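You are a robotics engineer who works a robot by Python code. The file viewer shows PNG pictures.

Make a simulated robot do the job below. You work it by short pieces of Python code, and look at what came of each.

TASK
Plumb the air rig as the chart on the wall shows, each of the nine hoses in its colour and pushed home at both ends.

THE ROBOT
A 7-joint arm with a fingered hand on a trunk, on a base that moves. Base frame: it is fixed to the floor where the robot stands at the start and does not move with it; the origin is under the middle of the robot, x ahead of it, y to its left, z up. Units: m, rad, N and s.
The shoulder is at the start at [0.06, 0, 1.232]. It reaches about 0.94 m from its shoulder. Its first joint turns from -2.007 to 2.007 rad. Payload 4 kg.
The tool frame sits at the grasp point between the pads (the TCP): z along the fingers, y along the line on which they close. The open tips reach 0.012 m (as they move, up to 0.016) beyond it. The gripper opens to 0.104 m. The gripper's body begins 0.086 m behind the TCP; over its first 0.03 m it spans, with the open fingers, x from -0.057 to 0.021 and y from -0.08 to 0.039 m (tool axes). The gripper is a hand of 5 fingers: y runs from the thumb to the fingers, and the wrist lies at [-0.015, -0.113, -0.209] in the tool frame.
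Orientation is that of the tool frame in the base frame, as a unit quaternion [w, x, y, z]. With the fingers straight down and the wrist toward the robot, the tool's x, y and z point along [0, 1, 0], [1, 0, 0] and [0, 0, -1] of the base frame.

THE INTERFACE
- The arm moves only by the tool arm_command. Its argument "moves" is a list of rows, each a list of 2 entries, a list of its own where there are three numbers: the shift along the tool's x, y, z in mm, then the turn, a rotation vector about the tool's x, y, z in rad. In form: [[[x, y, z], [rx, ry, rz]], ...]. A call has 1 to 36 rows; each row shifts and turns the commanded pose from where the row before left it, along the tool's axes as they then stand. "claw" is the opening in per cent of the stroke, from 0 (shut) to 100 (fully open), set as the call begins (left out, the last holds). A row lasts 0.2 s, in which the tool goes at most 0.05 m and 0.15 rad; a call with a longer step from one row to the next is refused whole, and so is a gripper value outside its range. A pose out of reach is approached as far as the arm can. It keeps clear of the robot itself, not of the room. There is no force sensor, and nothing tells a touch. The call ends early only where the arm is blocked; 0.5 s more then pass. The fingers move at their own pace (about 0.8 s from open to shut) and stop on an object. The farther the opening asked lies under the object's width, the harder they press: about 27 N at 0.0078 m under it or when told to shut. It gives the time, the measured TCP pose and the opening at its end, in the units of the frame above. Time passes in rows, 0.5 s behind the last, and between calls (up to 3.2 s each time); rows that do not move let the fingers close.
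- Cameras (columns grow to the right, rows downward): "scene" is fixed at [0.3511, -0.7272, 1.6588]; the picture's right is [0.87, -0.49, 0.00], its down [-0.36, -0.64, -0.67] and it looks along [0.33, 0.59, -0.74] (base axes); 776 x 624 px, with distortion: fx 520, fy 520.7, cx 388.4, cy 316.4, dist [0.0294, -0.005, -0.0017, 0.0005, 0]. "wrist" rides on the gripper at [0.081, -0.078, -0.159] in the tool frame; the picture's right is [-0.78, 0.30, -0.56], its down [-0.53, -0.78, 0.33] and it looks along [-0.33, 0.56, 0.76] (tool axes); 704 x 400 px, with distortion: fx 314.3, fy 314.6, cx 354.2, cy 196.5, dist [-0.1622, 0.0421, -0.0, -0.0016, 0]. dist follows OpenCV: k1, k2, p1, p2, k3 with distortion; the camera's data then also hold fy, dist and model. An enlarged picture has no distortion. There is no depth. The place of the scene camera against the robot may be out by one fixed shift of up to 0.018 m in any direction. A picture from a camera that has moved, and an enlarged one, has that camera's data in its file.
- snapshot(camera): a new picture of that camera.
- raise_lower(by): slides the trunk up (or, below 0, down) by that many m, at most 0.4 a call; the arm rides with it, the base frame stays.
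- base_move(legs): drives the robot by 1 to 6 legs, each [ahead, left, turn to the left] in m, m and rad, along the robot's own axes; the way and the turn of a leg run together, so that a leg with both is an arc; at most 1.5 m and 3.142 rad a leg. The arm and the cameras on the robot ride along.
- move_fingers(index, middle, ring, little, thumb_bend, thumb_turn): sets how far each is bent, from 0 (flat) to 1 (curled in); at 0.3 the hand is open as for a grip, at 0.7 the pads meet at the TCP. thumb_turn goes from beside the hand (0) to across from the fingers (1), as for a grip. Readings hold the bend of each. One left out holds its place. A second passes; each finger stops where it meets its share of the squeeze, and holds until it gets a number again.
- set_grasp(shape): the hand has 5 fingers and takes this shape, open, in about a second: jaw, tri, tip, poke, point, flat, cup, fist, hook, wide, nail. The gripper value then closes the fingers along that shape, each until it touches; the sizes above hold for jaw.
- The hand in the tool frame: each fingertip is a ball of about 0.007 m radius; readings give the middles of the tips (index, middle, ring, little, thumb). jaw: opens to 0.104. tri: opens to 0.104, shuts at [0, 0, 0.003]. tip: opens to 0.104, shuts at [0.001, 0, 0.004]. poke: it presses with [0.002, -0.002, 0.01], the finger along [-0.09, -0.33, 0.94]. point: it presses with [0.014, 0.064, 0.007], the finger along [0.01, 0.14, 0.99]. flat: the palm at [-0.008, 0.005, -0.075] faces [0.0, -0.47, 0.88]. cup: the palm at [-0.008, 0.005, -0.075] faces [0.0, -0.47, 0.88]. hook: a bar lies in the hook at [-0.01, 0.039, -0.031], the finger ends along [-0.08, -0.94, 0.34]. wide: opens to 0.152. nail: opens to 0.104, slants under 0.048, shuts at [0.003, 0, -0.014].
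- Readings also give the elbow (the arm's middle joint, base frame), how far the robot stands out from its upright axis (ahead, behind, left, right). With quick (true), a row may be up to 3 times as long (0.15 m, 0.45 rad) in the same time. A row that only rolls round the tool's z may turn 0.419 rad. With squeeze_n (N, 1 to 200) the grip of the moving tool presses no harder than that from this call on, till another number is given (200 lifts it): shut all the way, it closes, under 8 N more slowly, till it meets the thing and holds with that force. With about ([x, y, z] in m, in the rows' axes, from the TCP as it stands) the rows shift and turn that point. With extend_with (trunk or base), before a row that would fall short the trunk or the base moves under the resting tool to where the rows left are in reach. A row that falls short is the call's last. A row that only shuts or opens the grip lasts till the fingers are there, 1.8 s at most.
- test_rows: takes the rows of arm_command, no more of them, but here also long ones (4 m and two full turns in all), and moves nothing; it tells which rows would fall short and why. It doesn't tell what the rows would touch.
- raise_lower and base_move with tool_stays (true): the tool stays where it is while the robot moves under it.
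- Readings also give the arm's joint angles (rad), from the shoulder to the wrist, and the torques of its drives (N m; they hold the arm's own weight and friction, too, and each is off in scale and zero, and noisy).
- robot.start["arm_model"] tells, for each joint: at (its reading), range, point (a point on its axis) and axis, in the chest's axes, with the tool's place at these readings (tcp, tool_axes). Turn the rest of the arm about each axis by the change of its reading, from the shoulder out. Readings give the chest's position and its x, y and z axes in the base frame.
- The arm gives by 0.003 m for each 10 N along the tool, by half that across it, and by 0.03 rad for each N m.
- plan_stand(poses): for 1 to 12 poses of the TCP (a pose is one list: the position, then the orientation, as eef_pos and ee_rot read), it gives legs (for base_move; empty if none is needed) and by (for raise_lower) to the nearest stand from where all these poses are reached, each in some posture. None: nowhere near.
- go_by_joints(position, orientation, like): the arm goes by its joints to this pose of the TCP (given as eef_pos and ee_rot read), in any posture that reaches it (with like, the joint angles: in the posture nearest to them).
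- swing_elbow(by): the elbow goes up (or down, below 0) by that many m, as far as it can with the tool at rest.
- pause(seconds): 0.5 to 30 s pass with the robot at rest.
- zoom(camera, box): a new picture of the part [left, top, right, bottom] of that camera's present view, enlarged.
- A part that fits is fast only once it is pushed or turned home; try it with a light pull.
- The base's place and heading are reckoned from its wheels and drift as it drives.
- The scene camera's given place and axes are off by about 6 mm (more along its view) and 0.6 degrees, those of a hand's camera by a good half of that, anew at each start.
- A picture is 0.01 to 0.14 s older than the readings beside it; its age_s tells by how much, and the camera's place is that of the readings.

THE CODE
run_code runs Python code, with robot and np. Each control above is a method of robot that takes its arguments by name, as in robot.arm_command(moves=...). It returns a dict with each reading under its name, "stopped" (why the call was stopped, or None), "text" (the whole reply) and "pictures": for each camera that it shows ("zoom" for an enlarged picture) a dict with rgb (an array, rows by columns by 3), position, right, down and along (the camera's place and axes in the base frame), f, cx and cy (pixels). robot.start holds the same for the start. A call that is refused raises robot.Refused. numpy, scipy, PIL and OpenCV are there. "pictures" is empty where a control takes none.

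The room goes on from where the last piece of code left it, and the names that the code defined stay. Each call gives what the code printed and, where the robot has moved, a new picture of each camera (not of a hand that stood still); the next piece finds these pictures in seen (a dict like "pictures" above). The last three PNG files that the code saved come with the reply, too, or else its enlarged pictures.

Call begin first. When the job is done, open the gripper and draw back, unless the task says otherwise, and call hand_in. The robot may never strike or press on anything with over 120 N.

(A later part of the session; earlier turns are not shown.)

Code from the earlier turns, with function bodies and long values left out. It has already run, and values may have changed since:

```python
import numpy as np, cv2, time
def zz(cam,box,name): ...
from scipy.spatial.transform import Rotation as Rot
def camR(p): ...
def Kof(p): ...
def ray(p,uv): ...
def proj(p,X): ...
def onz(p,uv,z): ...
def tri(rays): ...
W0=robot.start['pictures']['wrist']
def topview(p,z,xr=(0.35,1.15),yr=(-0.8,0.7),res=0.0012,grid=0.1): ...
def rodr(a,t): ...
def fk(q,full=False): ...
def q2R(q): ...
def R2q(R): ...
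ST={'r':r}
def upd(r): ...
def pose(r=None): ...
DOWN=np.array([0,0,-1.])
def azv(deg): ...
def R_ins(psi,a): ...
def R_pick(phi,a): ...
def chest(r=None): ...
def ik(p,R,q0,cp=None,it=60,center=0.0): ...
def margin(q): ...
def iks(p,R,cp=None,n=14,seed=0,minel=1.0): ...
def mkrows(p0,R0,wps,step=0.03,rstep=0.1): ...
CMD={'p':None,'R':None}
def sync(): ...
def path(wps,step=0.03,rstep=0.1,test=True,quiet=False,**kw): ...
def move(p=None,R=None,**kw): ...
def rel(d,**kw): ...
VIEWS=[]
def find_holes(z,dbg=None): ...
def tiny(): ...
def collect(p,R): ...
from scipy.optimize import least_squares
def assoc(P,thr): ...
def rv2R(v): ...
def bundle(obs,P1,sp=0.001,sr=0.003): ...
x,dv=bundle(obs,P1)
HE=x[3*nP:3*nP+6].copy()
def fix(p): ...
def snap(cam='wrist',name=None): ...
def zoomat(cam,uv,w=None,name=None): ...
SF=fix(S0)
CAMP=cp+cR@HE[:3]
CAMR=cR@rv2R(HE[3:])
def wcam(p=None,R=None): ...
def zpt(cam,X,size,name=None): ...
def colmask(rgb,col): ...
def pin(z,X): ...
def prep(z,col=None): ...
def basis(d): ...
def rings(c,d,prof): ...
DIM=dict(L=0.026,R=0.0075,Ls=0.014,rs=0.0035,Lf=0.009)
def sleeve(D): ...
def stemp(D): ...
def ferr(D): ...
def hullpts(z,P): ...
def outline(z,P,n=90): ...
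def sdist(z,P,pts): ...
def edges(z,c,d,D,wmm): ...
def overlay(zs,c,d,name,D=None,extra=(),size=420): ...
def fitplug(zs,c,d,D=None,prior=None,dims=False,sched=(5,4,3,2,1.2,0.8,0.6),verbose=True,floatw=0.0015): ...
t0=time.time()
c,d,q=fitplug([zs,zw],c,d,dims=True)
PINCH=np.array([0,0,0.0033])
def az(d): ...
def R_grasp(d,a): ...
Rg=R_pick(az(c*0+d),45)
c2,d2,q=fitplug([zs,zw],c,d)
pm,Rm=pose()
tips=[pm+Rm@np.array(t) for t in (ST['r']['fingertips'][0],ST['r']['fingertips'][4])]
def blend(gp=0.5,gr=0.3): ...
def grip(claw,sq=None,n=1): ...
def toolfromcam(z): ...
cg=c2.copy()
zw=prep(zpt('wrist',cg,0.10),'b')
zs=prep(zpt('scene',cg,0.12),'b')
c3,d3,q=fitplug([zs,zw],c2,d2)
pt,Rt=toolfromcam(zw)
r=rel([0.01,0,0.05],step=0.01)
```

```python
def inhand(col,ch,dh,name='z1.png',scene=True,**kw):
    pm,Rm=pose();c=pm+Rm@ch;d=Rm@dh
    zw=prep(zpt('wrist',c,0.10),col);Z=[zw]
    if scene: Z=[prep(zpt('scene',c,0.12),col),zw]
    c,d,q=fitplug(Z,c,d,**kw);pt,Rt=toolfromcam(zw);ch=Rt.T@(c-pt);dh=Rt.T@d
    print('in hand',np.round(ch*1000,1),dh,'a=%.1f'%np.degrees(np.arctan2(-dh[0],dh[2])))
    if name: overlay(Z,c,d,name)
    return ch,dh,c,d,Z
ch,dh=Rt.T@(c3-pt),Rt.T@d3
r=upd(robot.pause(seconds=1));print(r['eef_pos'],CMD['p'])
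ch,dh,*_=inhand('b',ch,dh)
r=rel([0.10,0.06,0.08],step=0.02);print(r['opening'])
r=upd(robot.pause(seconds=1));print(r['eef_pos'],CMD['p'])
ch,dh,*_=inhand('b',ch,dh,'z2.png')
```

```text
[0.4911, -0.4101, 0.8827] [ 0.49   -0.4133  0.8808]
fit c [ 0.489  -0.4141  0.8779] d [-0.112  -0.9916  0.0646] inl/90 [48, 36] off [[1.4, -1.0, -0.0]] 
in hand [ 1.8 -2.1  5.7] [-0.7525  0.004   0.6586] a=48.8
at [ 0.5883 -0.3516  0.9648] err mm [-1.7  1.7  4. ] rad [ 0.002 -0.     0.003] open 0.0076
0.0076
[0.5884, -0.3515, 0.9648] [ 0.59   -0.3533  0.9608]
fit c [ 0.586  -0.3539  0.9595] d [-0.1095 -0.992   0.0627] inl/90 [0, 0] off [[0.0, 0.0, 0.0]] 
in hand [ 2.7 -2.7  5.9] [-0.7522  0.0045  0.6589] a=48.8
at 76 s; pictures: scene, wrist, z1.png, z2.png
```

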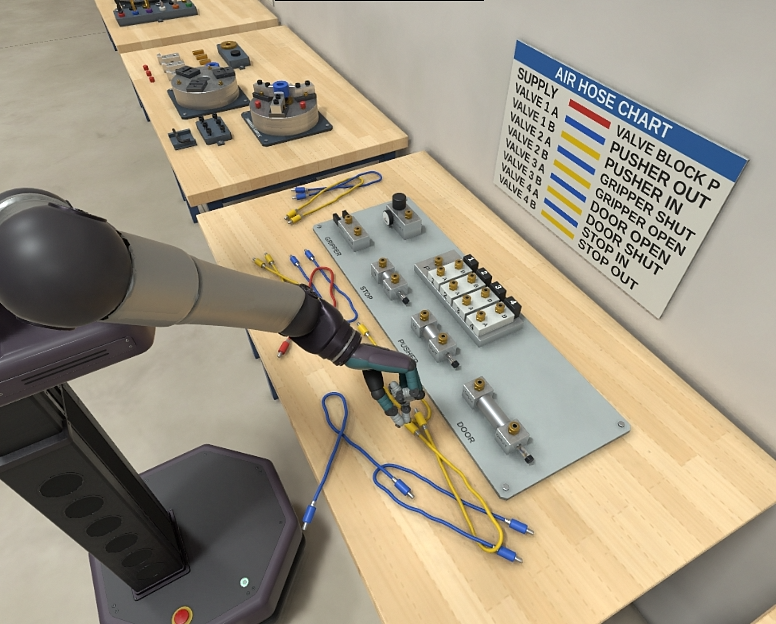

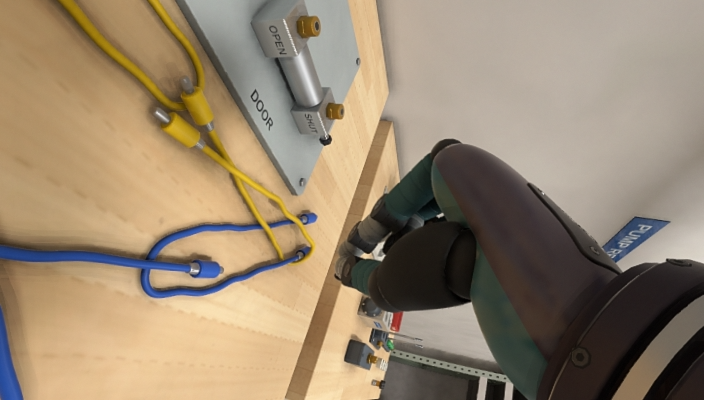

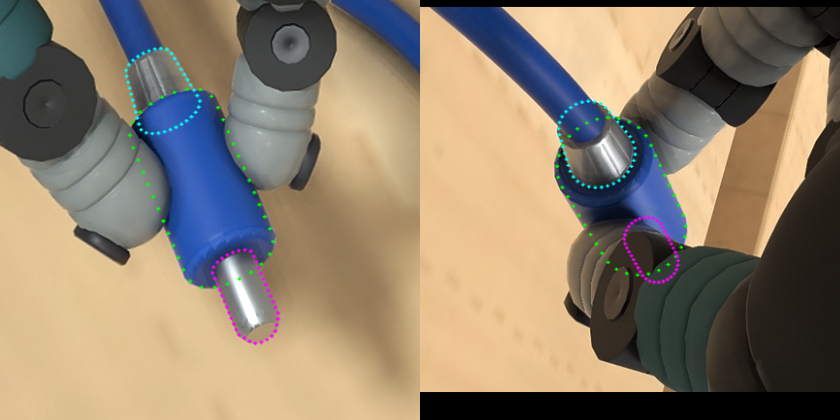

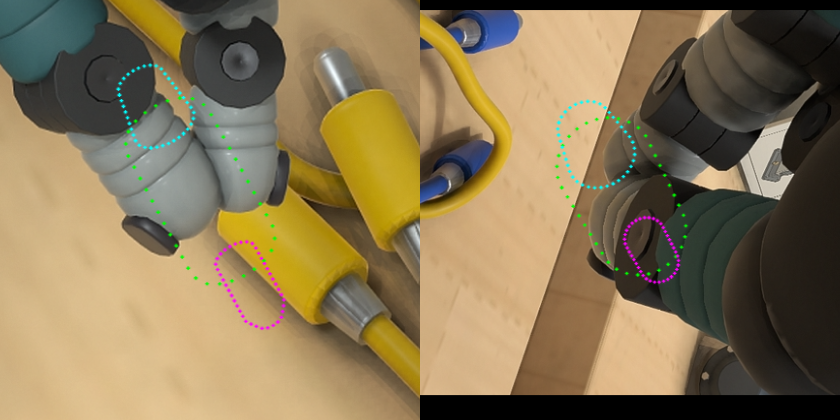

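```python
r=grip(30,sq=6);print(r['text'])
z=zz('scene',[280,380,460,550],'z1.png')
zs=prep(zoomat('scene',(402,487),80),'b')
X=onz(SF,(402,487),0.830)
zw=prep(zpt('wrist',X,0.10),'b')
c,d,q=fitplug([zs,zw],X,azv(-70));overlay([zs,zw],c,d,'z2.png')
```

```text
t: 76.8
eef_pos: [0.5884, -0.3515, 0.9648]
ee_rot: [0.253, 0.69, 0.616, -0.285]
opening: 0.0327
shape: tip
bend: [0.58, 0.93, 0.95, 0.96, 0.58, 1.0]
fingertips: [[0.0005, 0.0229, 0.0044], [-0.0084, -0.0019, -0.0471], [-0.0243, -0.0073, -0.0551], [-0.0359, -0.0082, -0.0615], [0.0002, -0.0249, 0.0024]]
joint angles: [1.375, 1.126, 0.836, 2.077, 0.417, -0.998, -1.925]
joint torques: [0.03, -14.96, 4.25, -1.5, -0.71, -0.79, 0.09]
elbow: [0.2816, -0.3118, 1.381]
joints allow a turn about the tool's z of: [5.934, -0.698]
trunk travel left (down, up): [-0.812, 0.178]
robot x, y, heading: [0.1578, 0.0022, 0.003]
stands out: [0.481, 0.276, 0.276, 0.389]
chest position: [0.1596, -0.0016, 1.2314]
chest axes: [[1.0, 0.0037, -0.0008], [-0.0037, 1.0, 0.0008], [0.0008, -0.0008, 1.0]]
fit c [ 0.5636 -0.3948  0.8294] d [ 0.286  -0.9562 -0.0616] inl/90 [73, 57] off [[-0.5, -0.0, -0.9]]
at 77 s; pictures: scene, wrist, z1.png, z2.png
```

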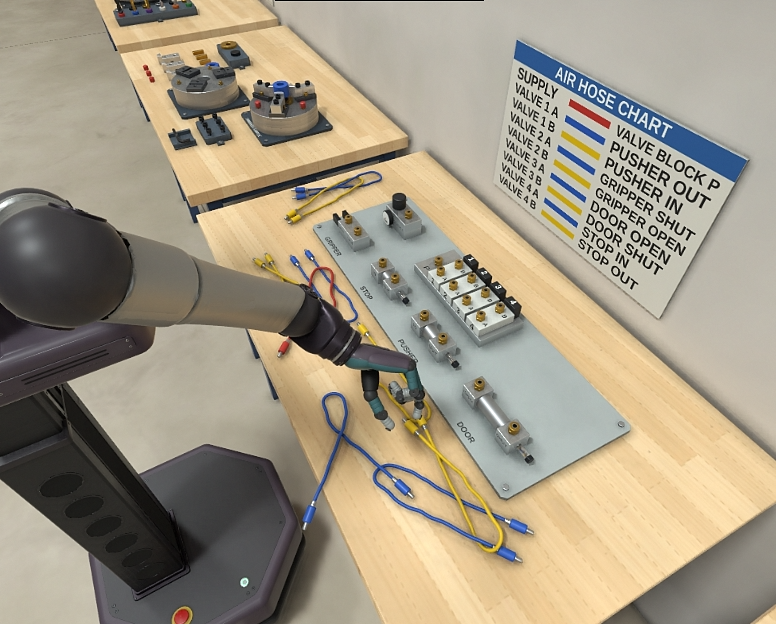

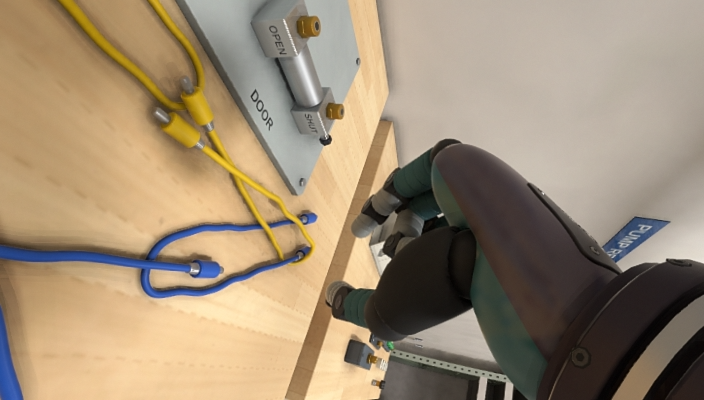

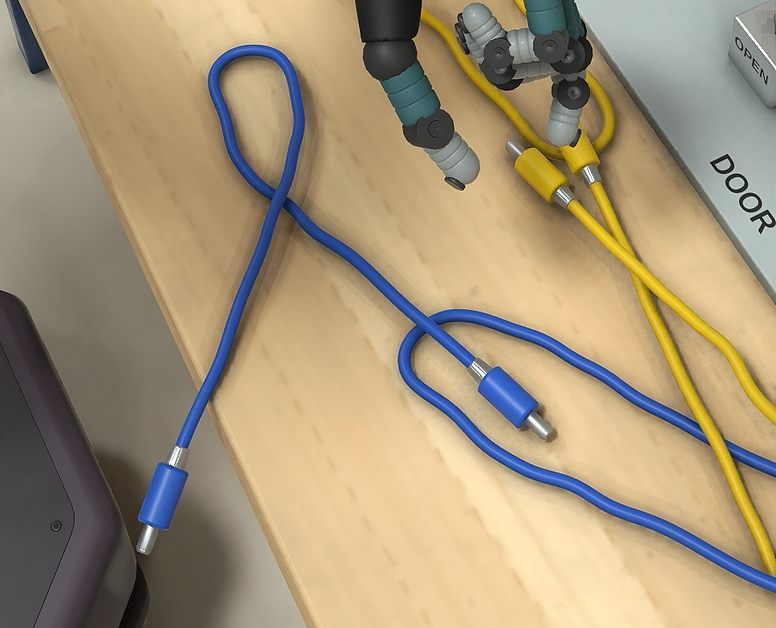

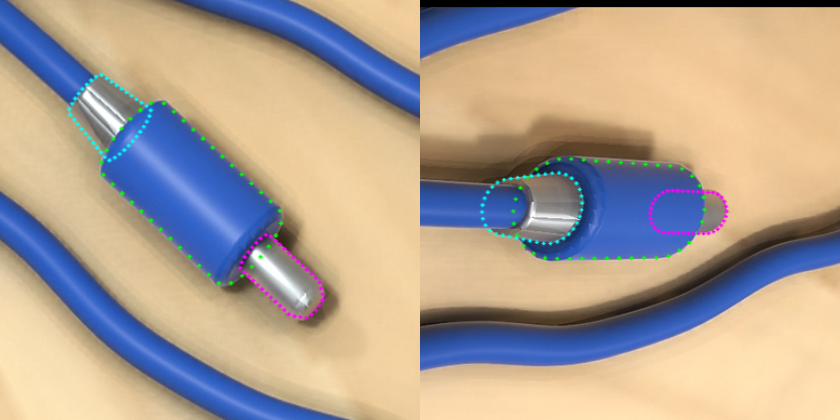

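```python
def settle(t=0.5): return upd(robot.pause(seconds=t))
CMD['p']=CMD['p']+np.array([0.0,0.002,0.003])
cB,dB=c.copy(),d.copy()
Rg=R_grasp(dB,45)
path([(cB-Rg@PINCH+[0,0,0.06],Rg),(cB-Rg@PINCH+[0,0,0.014],Rg,0.012)],claw=21);settle()
def measure(col,c,d,scene=True,name='z1.png',**kw):
    zw=prep(zpt('wrist',c,0.10),col);Z=[zw]
    if scene: Z=[prep(zpt('scene',c,0.12),col),zw]
    c,d,q=fitplug(Z,c,d,**kw);pt,Rt=toolfromcam(zw);ch=Rt.T@(c-pt);dh=Rt.T@d
    ft=np.array(ST['r']['fingertips']);mid=(ft[0]+ft[4])/2
    n=np.cross([0,1,0],dh);n/=np.linalg.norm(n);e=ch-mid
    print('  in hand',np.round(ch*1000,1),'a=%.1f dy=%.3f'%(np.degrees(np.arctan2(-dh[0],dh[2])),dh[1]),'rel tips (axial,y,out) mm',np.round([e@dh*1000,e[1]*1000,e@n*1000],1),'tips',np.round(ft[[0,4]]*1000,1).tolist())
    if name: overlay(Z,c,d,name,extra=[pt+Rt@ft[0],pt+Rt@ft[4]])
    return dict(c=c,d=d,ch=ch,dh=dh,pt=pt,Rt=Rt,q=q,Z=Z,mid=mid)
m=measure('b',cB,dB);print(m['pt']-CMD['p'],pose()[0]-CMD['p'])
```

```text
at [ 0.5629 -0.3921  0.8465] err mm [-0.1  0.6  0.6] rad [ 0.002 -0.002  0.   ] open 0.019
fit c [ 0.5635 -0.3951  0.8299] d [ 0.2818 -0.9567 -0.0722] inl/90 [54, 58] off [[0.4, -1.2, -0.2]] 
  in hand [11.  -1.  12.3] a=44.4 dy=-0.004 rel tips (axial,y,out) mm [-1.4 -0.8 14. ] tips [[-0.3, 17.7, 3.8], [0.2, -18.0, 3.2]]
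[ 0.0014 -0.0022  0.0005] [ 0.0015 -0.0007 -0.0007]
at 80 s; pictures: scene, wrist, z1.png
```

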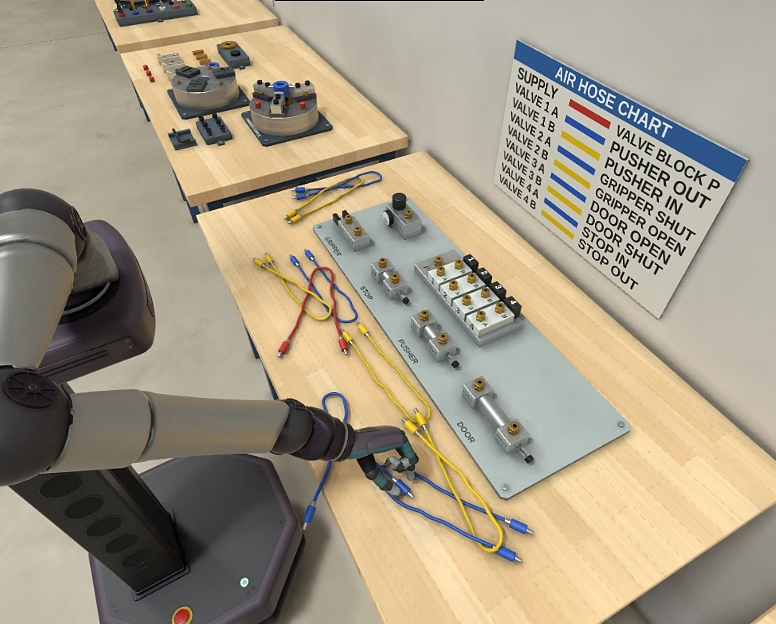

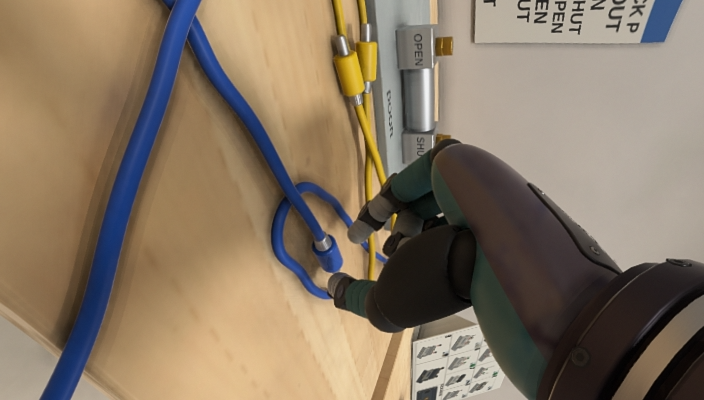

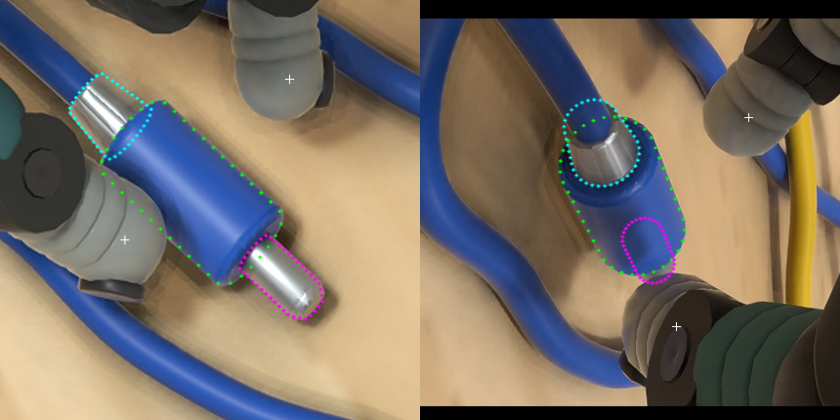

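```python
e=m['Rt']@(m['ch']-m['mid']);rel(e+[0,0,-0.0005],step=0.005);settle()
m=measure('b',m['c'],m['d'],name=None)
r=grip(0,sq=6);print(r['opening'],r['t'],r['bend'])
m=measure('b',m['c'],m['d'],name='z1.png')
rel([0,0,0.012],step=0.004)
for i in range(3):
    settle(5);pm,Rm=pose();print(ST['r']['opening'],ST['r']['t'])
    m=measure('b',pm+Rm@m['ch'],Rm@m['dh'],name='z2.png')
```

```text
at [ 0.5637 -0.389   0.8335] err mm [2.2 1.6 2. ] rad [-0.001 -0.003 -0.001] open 0.0209
fit c [ 0.563  -0.396   0.8321] d [ 0.2826 -0.9568 -0.0678] inl/90 [72, 51] off [[0.3, -2.0, 2.2]] 
  in hand [0.3 0.2 4.9] a=44.4 dy=-0.002 rel tips (axial,y,out) mm [0.5 0.3 2.2] tips [[-0.3, 17.7, 3.8], [-1.5, -17.9, 2.2]]
0.0016 83.3 [0.66, 0.97, 0.99, 1.0, 0.68, 1.0]
fit c [ 0.5594 -0.3965  0.8306] d [ 0.3251 -0.9451 -0.0332] inl/90 [35, 42] off [[1.3, -1.5, 1.0]] 
  in hand [ 0.4 -4.1  5. ] a=46.4 dy=0.044 rel tips (axial,y,out) mm [-0.7 -0.9  1.7] tips [[1.5, 8.9, 4.5], [-4.0, -15.4, 4.0]]
at [ 0.5629 -0.3909  0.8433] err mm [ 1.4 -0.3 -0.2] rad [ 0.001 -0.003  0.   ] open 0.0014
0.0014 91.3
fit c [ 0.5621 -0.397   0.8377] d [ 0.3153 -0.9487 -0.0242] inl/90 [46, 42] off [[0.7, -2.0, 1.4]] 
  in hand [ 1.  -3.5  5.8] a=47.2 dy=0.031 rel tips (axial,y,out) mm [-0.3 -0.7  1.9] tips [[1.5, 8.9, 4.5], [-2.5, -14.6, 4.7]]
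0.0014 96.3
fit c [ 0.5622 -0.397   0.8376] d [ 0.3122 -0.9499 -0.0181] inl/90 [46, 38] off [[0.7, -1.8, 1.3]] 
  in hand [ 0.9 -3.5  5.9] a=47.5 dy=0.028 rel tips (axial,y,out) mm [-0.1 -0.6  1.9] tips [[1.5, 8.9, 4.5], [-2.5, -14.6, 4.7]]
0.0014 101.3
fit c [ 0.5622 -0.3969  0.8374] d [ 0.3129 -0.9496 -0.0199] inl/90 [46, 40] off [[0.9, -1.8, 1.0]] 
  in hand [ 0.9 -3.6  5.8] a=47.4 dy=0.029 rel tips (axial,y,out) mm [-0.3 -0.7  1.8] tips [[1.5, 8.9, 4.5], [-2.5, -14.6, 4.7]]
at 101 s; pictures: scene, wrist, z1.png, z2.png
```

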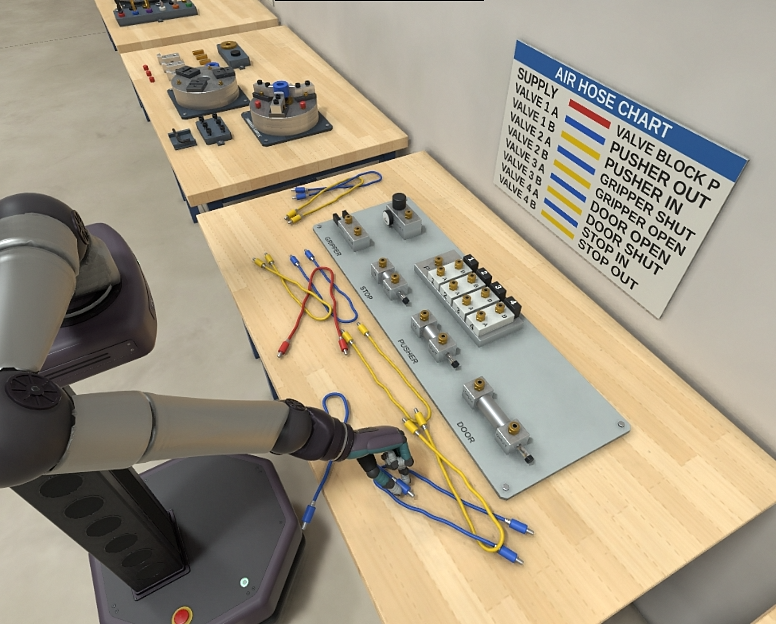

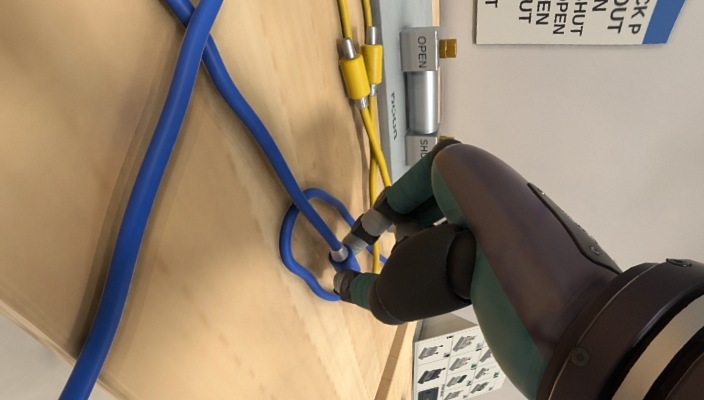

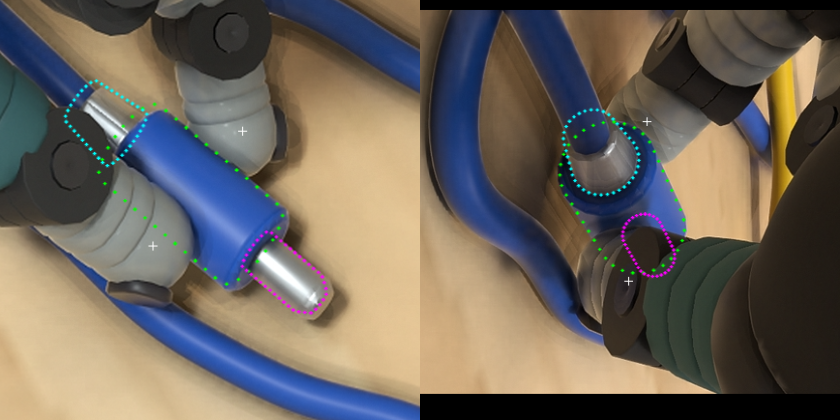

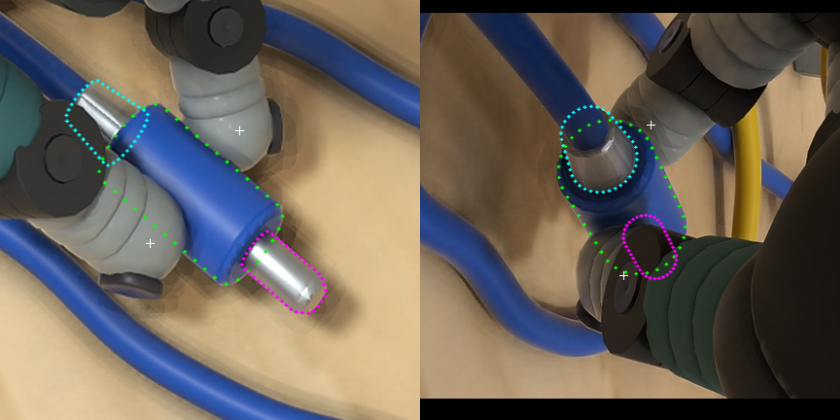

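```python
def meas(name='z1.png',col=None,scene=True,**kw):
    global m
    pm,Rm=pose();m=measure(col or COL,pm+Rm@m['ch'],Rm@m['dh'],name=name,scene=scene,**kw);return m
COL='b'
rel([0.0,0,0.03],step=0.01)
move([0.68,-0.36,0.90],step=0.015);settle()
meas(None);snap('scene','z1.png')
move([0.70,-0.34,0.94],R_ins(100,90),step=0.015,rstep=0.07);settle()
meas('z2.png')
```

```text
at [ 0.564  -0.39    0.8732] err mm [ 2.5  0.6 -0.3] rad [ 0.002 -0.003 -0.003] open 0.0014
at [ 0.6818 -0.3588  0.8992] err mm [ 1.8  1.2 -0.8] rad [-0.002 -0.004 -0.001] open 0.0011
fit c [ 0.6802 -0.3669  0.8941] d [ 0.3702 -0.9213  0.1191] inl/90 [50, 39] off [[0.7, -1.1, -0.2]] 
  in hand [ 1.  -2.9  7.4] a=55.4 dy=0.091 rel tips (axial,y,out) mm [ 0.4 -0.2  3.3] tips [[1.5, 8.9, 4.5], [-2.6, -14.2, 4.4]]
TEST: would fall short: row 25, 26, 27, 28, 29, 30, 31, 32, 33 (row 25: joint 4 at its end (1 is at the shoulder); short by 0.001 m and 0.07 rad; the last pose is in reach with the trunk moved by -0.25 m; with extend_with the robot looks for a place from which the rows are in reach)
Traceback (most recent call last):
  File "code23", line 9, in <module>
    move([0.70,-0.34,0.94],R_ins(100,90),step=0.015,rstep=0.07);settle()
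    ~~~~^^^^^^^^^^^^^^^^^^^^^^^^^^^^^^^^^^^^^^^^^^^^^^^^^^^^^^^
  File "code8", line 36, in move
    def move(p=None,R=None,**kw): return path([(p,R)],**kw)
                                         ~~~~^^^^^^^^^^^^^^
  File "code8", line 28, in path
    raise RuntimeError('unreachable')
RuntimeError: unreachable
at 106 s; pictures: scene, wrist, z1.png
```

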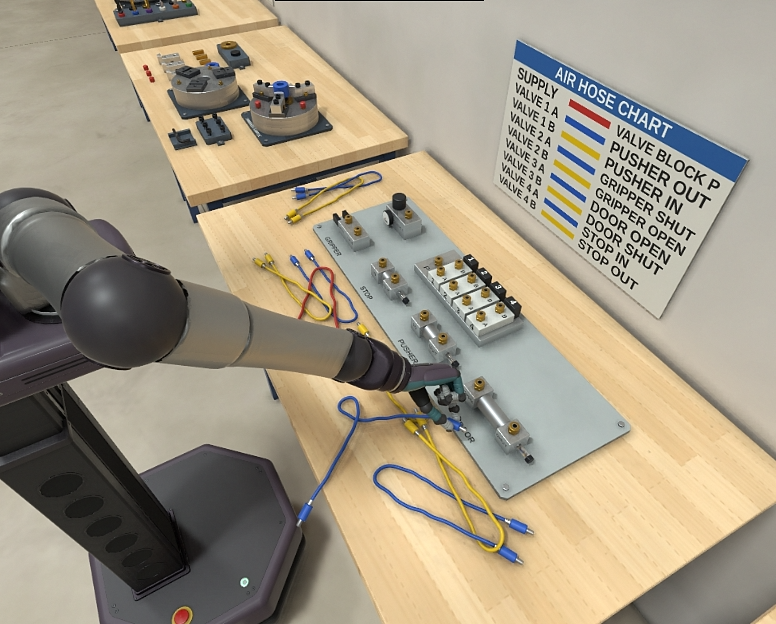

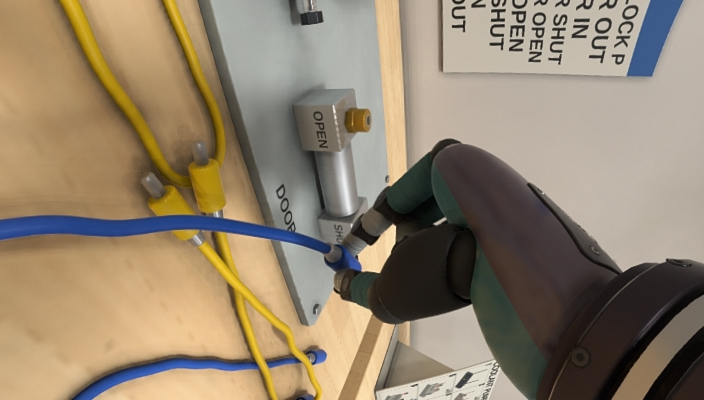

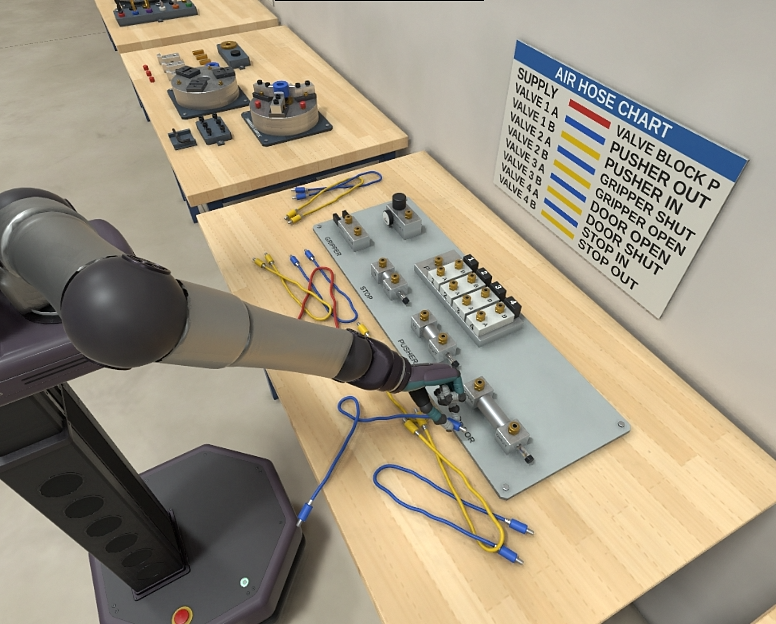

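```python
settle(3)
meas('z2.png')
z=zz('scene',[290,380,470,530],'z1.png')
```

```text
fit c [ 0.6804 -0.3668  0.8934] d [ 0.3778 -0.911   0.1657] inl/90 [48, 42] off [[0.9, -0.9, -0.4]] 
  in hand [ 1.1 -2.9  7.8] a=58.1 dy=0.101 rel tips (axial,y,out) mm [ 0.4 -0.2  3.7] tips [[1.5, 8.9, 4.5], [-2.6, -14.2, 4.4]]
at 109 s; pictures: scene, wrist, z2.png, z1.png
```

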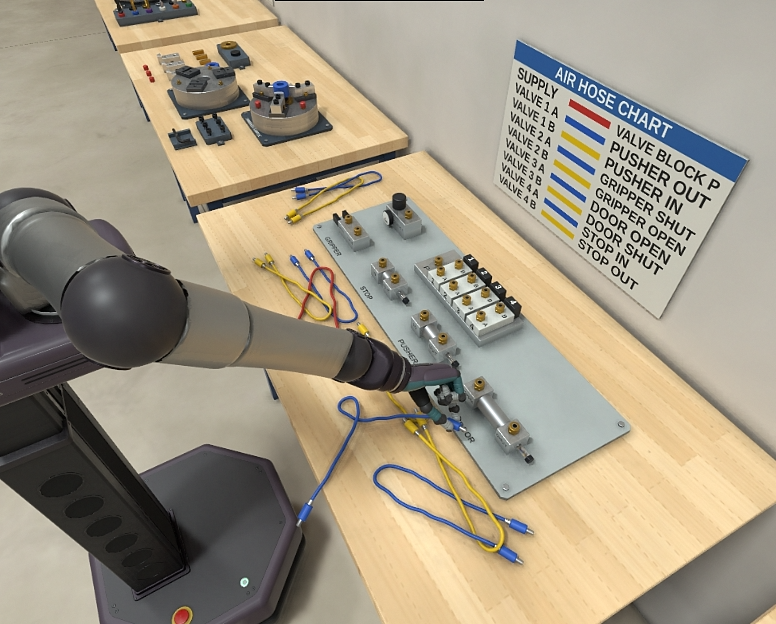

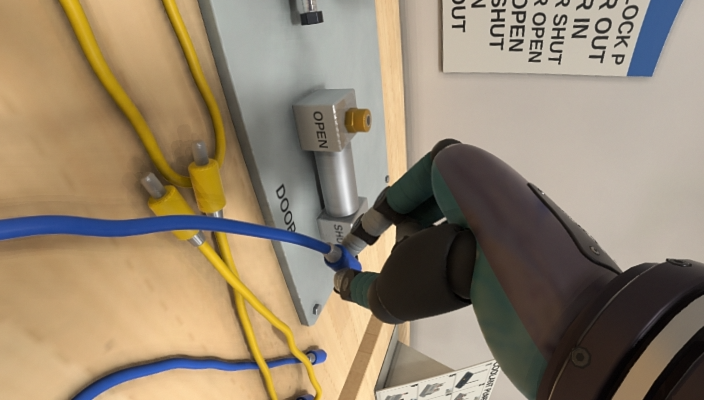

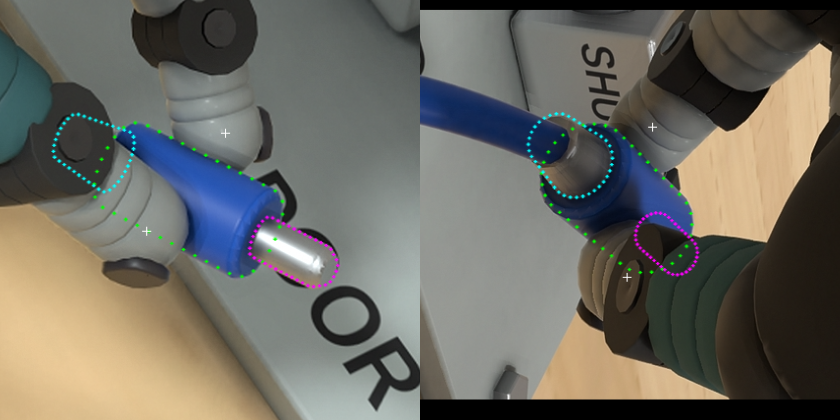

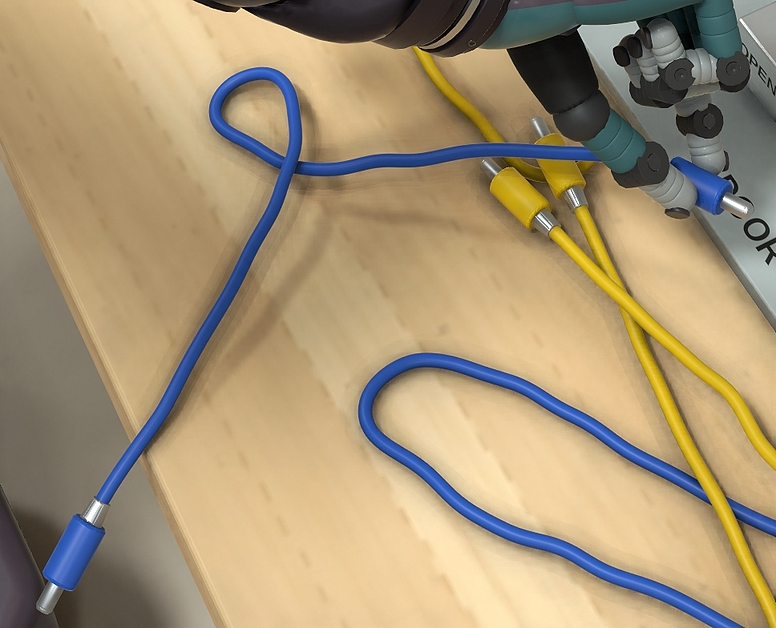

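```python
path([([0.575,-0.305,0.86],R_pick(-70,47),0.03),([0.57,-0.30,0.8335],None,0.012)])
r=grip(25,sq=8);rel([0,0,0.05],step=0.015)
r=upd(robot.set_grasp(shape='nail'))
for cl in (40,30,22,14):
    r=grip(cl);print(cl,r['opening'],r['bend'],r['fingertips'])
pm,Rm=pose()
a=zpt('scene',pm+Rm@[0,0,-0.02],0.12,'z1.png');b=zpt('wrist',pm+Rm@[0,0,-0.01],0.12,'z2.png')
```

```text
at [ 0.5715 -0.3004  0.8344] err mm [ 1.5 -0.4  0.9] rad [-0.004  0.001  0.   ] open 0.0
at [ 0.5735 -0.2975  0.8825] err mm [ 3.5  2.5 -1. ] rad [0.    0.003 0.001] open 0.0238
40 0.042 [0.64, 0.93, 0.95, 0.96, 0.41, 1.0] [[0.0014, 0.0277, -0.0137], [-0.0096, -0.0038, -0.0476], [-0.0257, -0.0065, -0.0562], [-0.0358, -0.0075, -0.0623], [0.0017, -0.0295, -0.0157]]
30 0.0319 [0.7, 0.93, 0.95, 0.96, 0.5, 1.0] [[0.002, 0.0227, -0.0135], [-0.0096, -0.0038, -0.0476], [-0.0249, -0.0077, -0.0546], [-0.0354, -0.0094, -0.0618], [0.0033, -0.0245, -0.0156]]
22 0.0228 [0.72, 0.93, 0.95, 0.96, 0.5, 1.0] [[0.0019, 0.0192, -0.0141], [-0.0096, -0.0038, -0.0476], [-0.0249, -0.0077, -0.0546], [-0.0358, -0.0083, -0.0625], [0.0026, -0.0189, -0.0151]]
14 0.0141 [0.73, 0.93, 0.95, 0.96, 0.5, 1.0] [[0.0027, 0.0146, -0.0137], [-0.0097, -0.0036, -0.0478], [-0.0249, -0.0077, -0.0546], [-0.0374, -0.0083, -0.061], [0.0036, -0.0151, -0.0153]]
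at 121 s; pictures: scene, wrist, z1.png, z2.png
```

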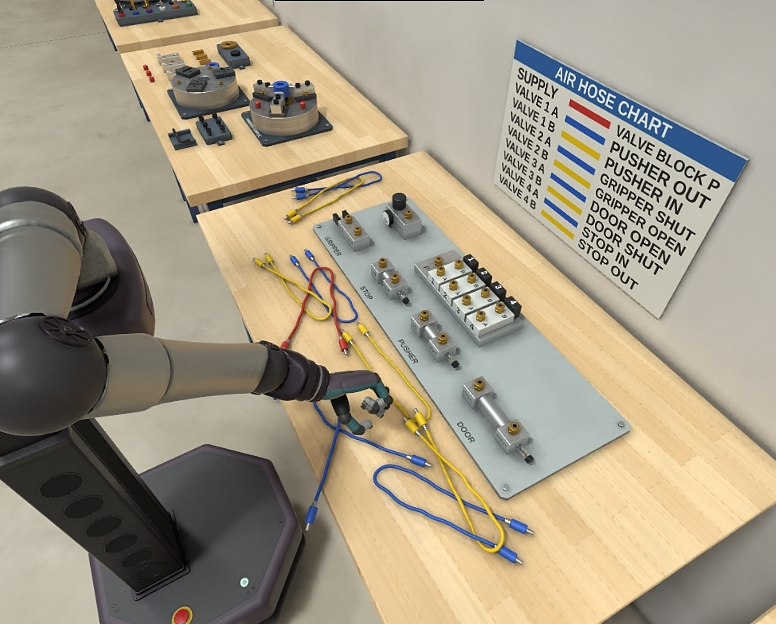

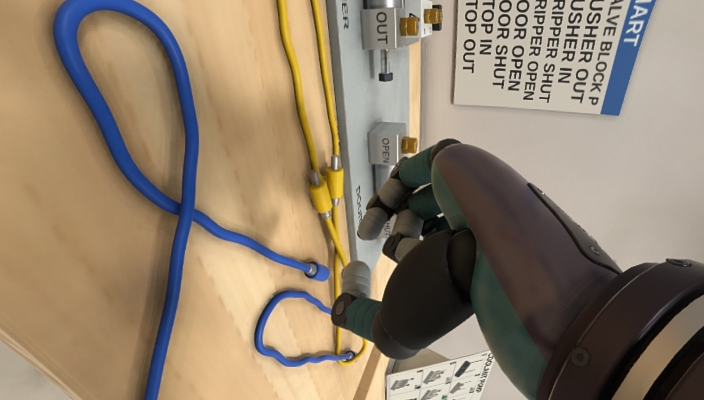

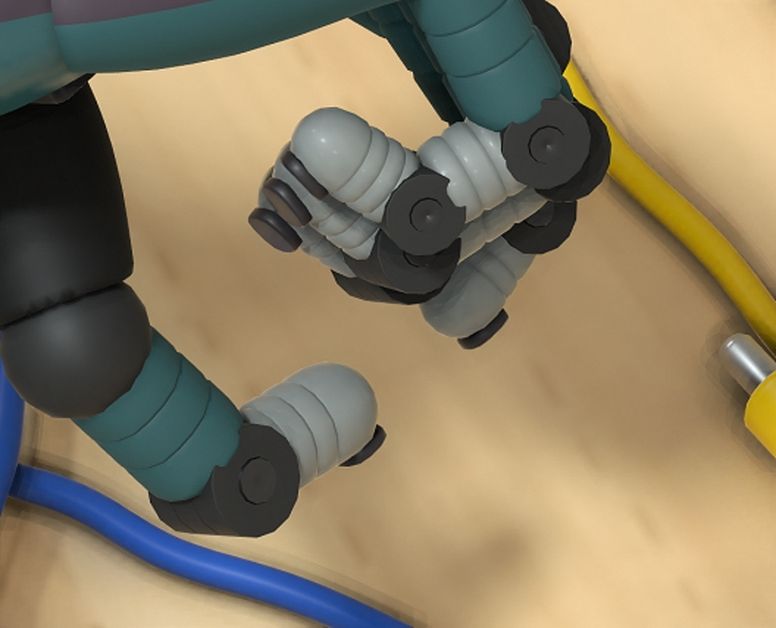

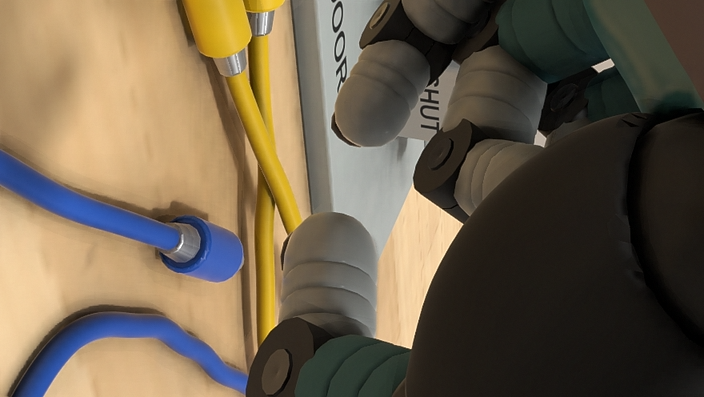

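```python
r=upd(robot.set_grasp(shape='tip'));grip(21,sq=6)
X=onz(SF,(419,461),0.828)
m=measure('b',X,azv(-55),name=None)
cB,dB=m['c'],m['d'];Rg=R_pick(az(dB),45)
path([(cB-Rg@PINCH+[0,0,0.04],Rg),(cB-Rg@PINCH+[0,0,0.008],Rg,0.012)]);settle()
m=measure('b',cB,dB,name=None)
e=m['Rt']@(m['ch']-m['mid']);rel([e[0],e[1],e[2]+0.002],step=0.004);settle()
for i in range(4):
    m=measure('b',m['c'],m['d'],name='z1.png',sched=(2,1.2,0.8,0.6));print(CMD['p'],ST['r']['joint torques'])
    if i<3: rel([0,0,-0.002],step=0.004,quiet=True);settle()
```

```text
fit c [ 0.6131 -0.3665  0.8275] d [ 0.6128 -0.79    0.0178] inl/90 [73, 59] off [[0.3, 0.5, -0.7]] 
  in hand [-18.9  14.9  92.5] a=48.1 dy=0.305 rel tips (axial,y,out) mm [74.7 15.6 54.3] tips [[-0.2, 18.2, 3.0], [-0.6, -19.6, 3.1]]
at [ 0.6129 -0.3646  0.838 ] err mm [1.3 0.1 0.1] rad [ 0.001 -0.004  0.002] open 0.024
fit c [ 0.6116 -0.3669  0.8301] d [ 0.6165 -0.7874  0.0007] inl/90 [45, 51] off [[0.5, -1.7, 1.7]] 
  in hand [ 6.7 -1.7  7.1] a=45.1 dy=0.004 rel tips (axial,y,out) mm [-2.1 -1.   7.9] tips [[-0.2, 18.2, 3.0], [-0.6, -19.6, 3.1]]
at [ 0.6109 -0.3638  0.8332] err mm [ 1.3 -0.2  1.2] rad [ 0.    -0.     0.001] open 0.0242
fit c [ 0.6124 -0.3677  0.8299] d [ 0.6104 -0.7921  0.0049] inl/90 [71, 51] off [[0.2, -0.8, 1.9]] 
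  in hand [ 2.2 -0.6  5. ] a=45.1 dy=-0.002 rel tips (axial,y,out) mm [-0.9  0.2  3.7] tips [[-0.2, 18.2, 3.0], [-1.9, -19.7, 2.9]]
[ 0.6096 -0.3636  0.832 ] [-0.25, -15.03, 4.61, 0.71, 0.05, -0.45, 0.21]
fit c [ 0.6124 -0.3676  0.8299] d [ 0.6102 -0.7922  0.0055] inl/90 [72, 49] off [[0.7, -0.5, 1.8]] 
  in hand [ 1.8 -0.7  5.2] a=44.9 dy=-0.004 rel tips (axial,y,out) mm [-0.4  0.1  3.6] tips [[-0.2, 18.2, 3.0], [-1.9, -19.7, 2.9]]
[ 0.6096 -0.3636  0.83  ] [-0.31, -13.61, 2.21, 0.77, 0.42, 0.07, 0.4]
at [ 0.6108 -0.3626  0.8326] err mm [1.2 1.  4.6] rad [-0.011 -0.002  0.002] open 0.0234
fit c [ 0.6124 -0.3676  0.8297] d [ 0.6096 -0.7927  0.0056] inl/90 [72, 51] off [[0.7, -0.3, 1.8]] 
  in hand [ 2.1 -0.3  4.8] a=44.7 dy=-0.004 rel tips (axial,y,out) mm [-0.9  0.4  2.6] tips [[-0.2, 18.2, 3.0], [-0.5, -19.6, 4.2]]
[ 0.6096 -0.3636  0.828 ] [0.18, -11.45, 1.09, -0.04, 0.48, 0.63, 0.49]
at [ 0.6103 -0.3631  0.8337] err mm [0.7 0.5 7.7] rad [-0.012 -0.002 -0.001] open 0.0237
fit c [ 0.6123 -0.3678  0.8303] d [ 0.6085 -0.7936  0.0056] inl/90 [71, 51] off [[0.5, -1.2, 1.6]] 
  in hand [ 2.  -0.6  4.8] a=44.8 dy=-0.003 rel tips (axial,y,out) mm [-0.8  0.1  2.5] tips [[-0.2, 18.2, 3.0], [-0.5, -19.6, 4.2]]
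[ 0.6096 -0.3636  0.826 ] [-0.26, -11.32, -0.95, -0.18, 0.79, 0.84, 0.64]
at 132 s; pictures: scene, wrist, z1.png
```

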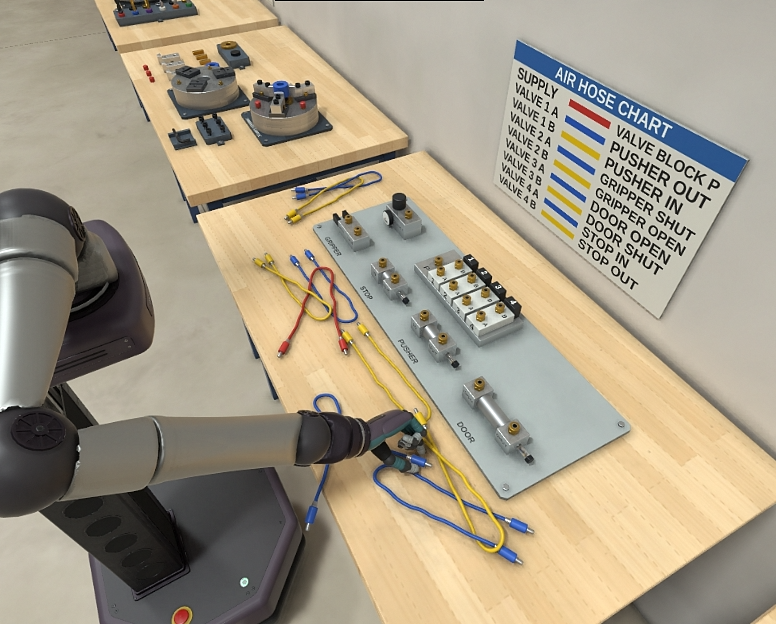

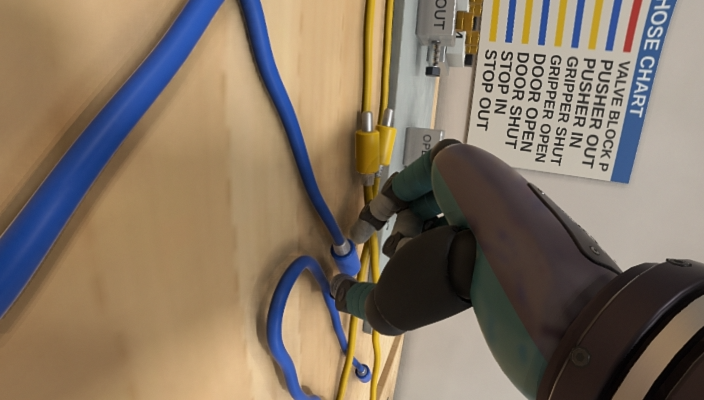

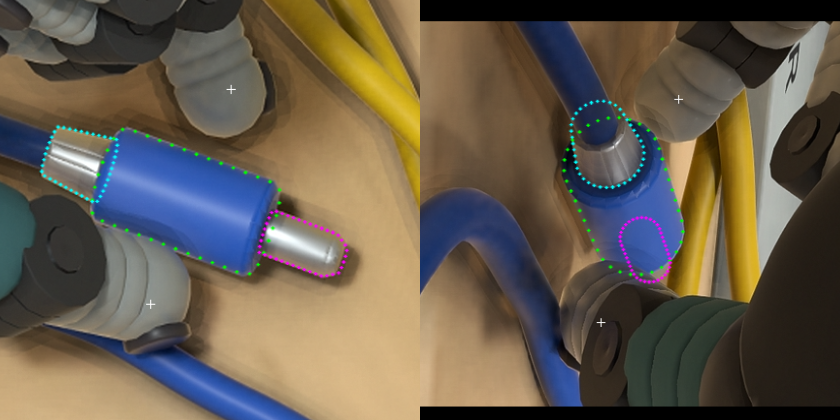

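```python
rel([0,0,0.04],step=0.01)
def vcam(i):
    V=VIEWS[i];R=rv2R(dv[i,3:])@V['R']@rv2R(HE[3:]);pos=V['pos']+dv[i,:3]+V['R']@HE[:3]
    return dict(position=pos,right=R[:,0],down=R[:,1],along=R[:,2],f=314.3,fy=314.6,cx=354.2,cy=196.5,dist=W0['dist'],rgb=V['rgb'])
def patch(cm,x0,y0,z,s=0.04,res=0.0007):
    xs=np.arange(x0-s,x0+s,res);ys=np.arange(y0-s,y0+s,res);X,Y=np.meshgrid(xs,ys,indexing='ij')
    P=np.stack([X.ravel(),Y.ravel(),np.full(X.size,z)],1)
    if ((P-cm['position'])@camR(cm))[:,2].min()<0.05: return None
    uv=proj(cm,P).astype(np.float32).reshape(X.shape+(2,));H,W=cm['rgb'].shape[:2]
    if uv.min()<2 or uv[...,0].max()>W-3 or uv[...,1].max()>H-3: return None
    if W==704 and ((uv[...,0]>330)&(uv[...,1]>135)).any(): return None
    g=cv2.remap(cm['rgb'],uv[...,0],uv[...,1],cv2.INTER_CUBIC).astype(np.float32)[...,2]
    g=cv2.GaussianBlur(g,(0,0),2)-cv2.GaussianBlur(g,(0,0),8);return (g-g.mean())/g.std()
for nm,x0,y0,s in [('PUSHER text',0.715,-0.16,0.018),('STOP text',0.72,0.04,0.018),('hose',0.66,-0.17,0.02),('hose',0.66,0.1,0.03),('wood',1.05,-0.1,0.03),('wood',1.05,0.1,0.03),('wood',0.57,-0.12,0.03),('wood',1.06,-0.3,0.04)]:
    out=[]
    for i in range(len(VIEWS)):
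        zs_=np.arange(0.812,0.842,0.0005);sc=[]
        for z in zs_:
            a=patch(SF,x0,y0,z,s);b=patch(vcam(i),x0,y0,z,s)
            if b is None: break
            sc.append((a*b).mean())
        else: k=np.argmax(sc);out.append((round(float(zs_[k]),4),round(float(sc[k]),2)))
    print(nm,out)
tiny()
```

```text
at [ 0.6113 -0.3636  0.8662] err mm [ 1.7 -0.   0.2] rad [ 0.001  0.    -0.001] open 0.0251
PUSHER text [(0.8295, 0.92), (0.83, 0.86)]
STOP text [(0.83, 0.87), (0.8305, 0.91)]
hose [(0.821, 0.97)]
hose [(0.834, 0.69)]
wood [(0.832, 0.18), (0.831, 0.4), (0.83, 0.61), (0.826, 0.82), (0.822, 0.75), (0.822, 0.75)]
wood [(0.829, 0.91), (0.823, 0.92), (0.822, 0.86), (0.821, 0.91)]
wood []
wood [(0.8215, 0.95), (0.8225, 0.95), (0.822, 0.9), (0.821, 0.87), (0.821, 0.89), (0.838, 0.78)]
at 133 s; pictures: scene, wrist, none.png
```

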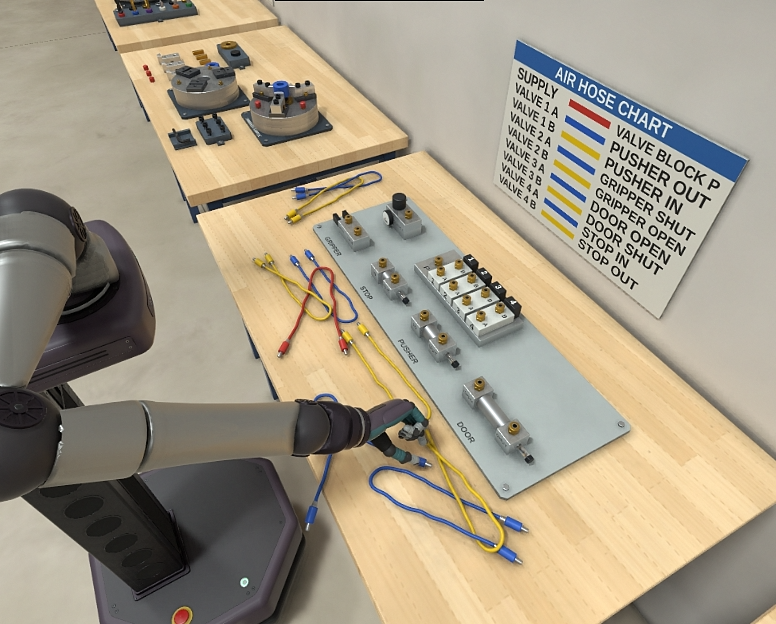

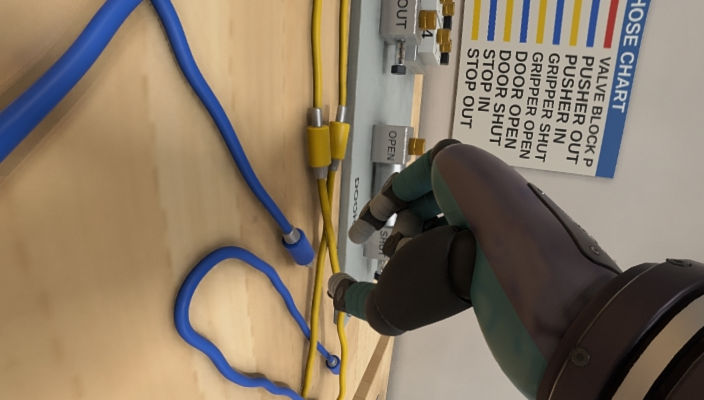

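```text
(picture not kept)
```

```python
ZT=0.822;ZP=0.830
move([0.50,-0.33,0.93],R_pick(-120,55))
r=upd(robot.set_grasp(shape='tri'))
for cl in (40,30,22,14,6):
    r=grip(cl);print(cl,r['opening'],r['bend'],np.round(np.array(r['fingertips'])*1000,1).tolist())
r=grip(14)
pm,Rm=pose()
a=zpt('scene',pm+Rm@[0,0,-0.02],0.12,'z1.png');b=zpt('wrist',pm+Rm@[0,0,-0.01],0.12,'z2.png')
```

```text
at [ 0.5012 -0.3286  0.9288] err mm [ 1.2  1.4 -1.2] rad [ 0.002  0.002 -0.001] open 0.0248
40 0.0418 [0.54, 0.54, 0.95, 0.96, 0.54, 1.0] [[8.6, 28.1, 3.7], [-9.0, 27.9, 4.8], [-24.9, -7.7, -54.6], [-35.8, -7.8, -60.8], [0.6, -28.3, 2.8]]
30 0.0291 [0.6, 0.61, 0.97, 0.98, 0.59, 1.0] [[7.8, 19.9, 3.7], [-9.4, 19.0, 3.6], [-25.0, -6.9, -57.9], [-35.6, -7.8, -64.0], [-0.4, -18.6, 2.4]]
22 0.0252 [0.61, 0.61, 0.95, 0.96, 0.6, 1.0] [[7.7, 19.1, 4.4], [-8.9, 18.9, 4.7], [-24.8, -7.3, -54.6], [-35.5, -8.8, -61.4], [0.5, -19.1, 2.8]]
14 0.013 [0.64, 0.64, 0.95, 0.96, 0.65, 1.0] [[8.2, 14.0, 4.0], [-9.2, 13.6, 3.9], [-24.8, -7.3, -54.6], [-35.5, -8.8, -61.4], [0.1, -14.7, 3.2]]
6 0.0062 [0.67, 0.67, 0.95, 0.96, 0.67, 1.0] [[8.1, 10.4, 3.6], [-8.7, 9.6, 4.2], [-24.8, -7.3, -54.6], [-35.5, -8.8, -61.4], [-0.5, -11.2, 2.7]]
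at 144 s; pictures: scene, wrist, z1.png, z2.png
```

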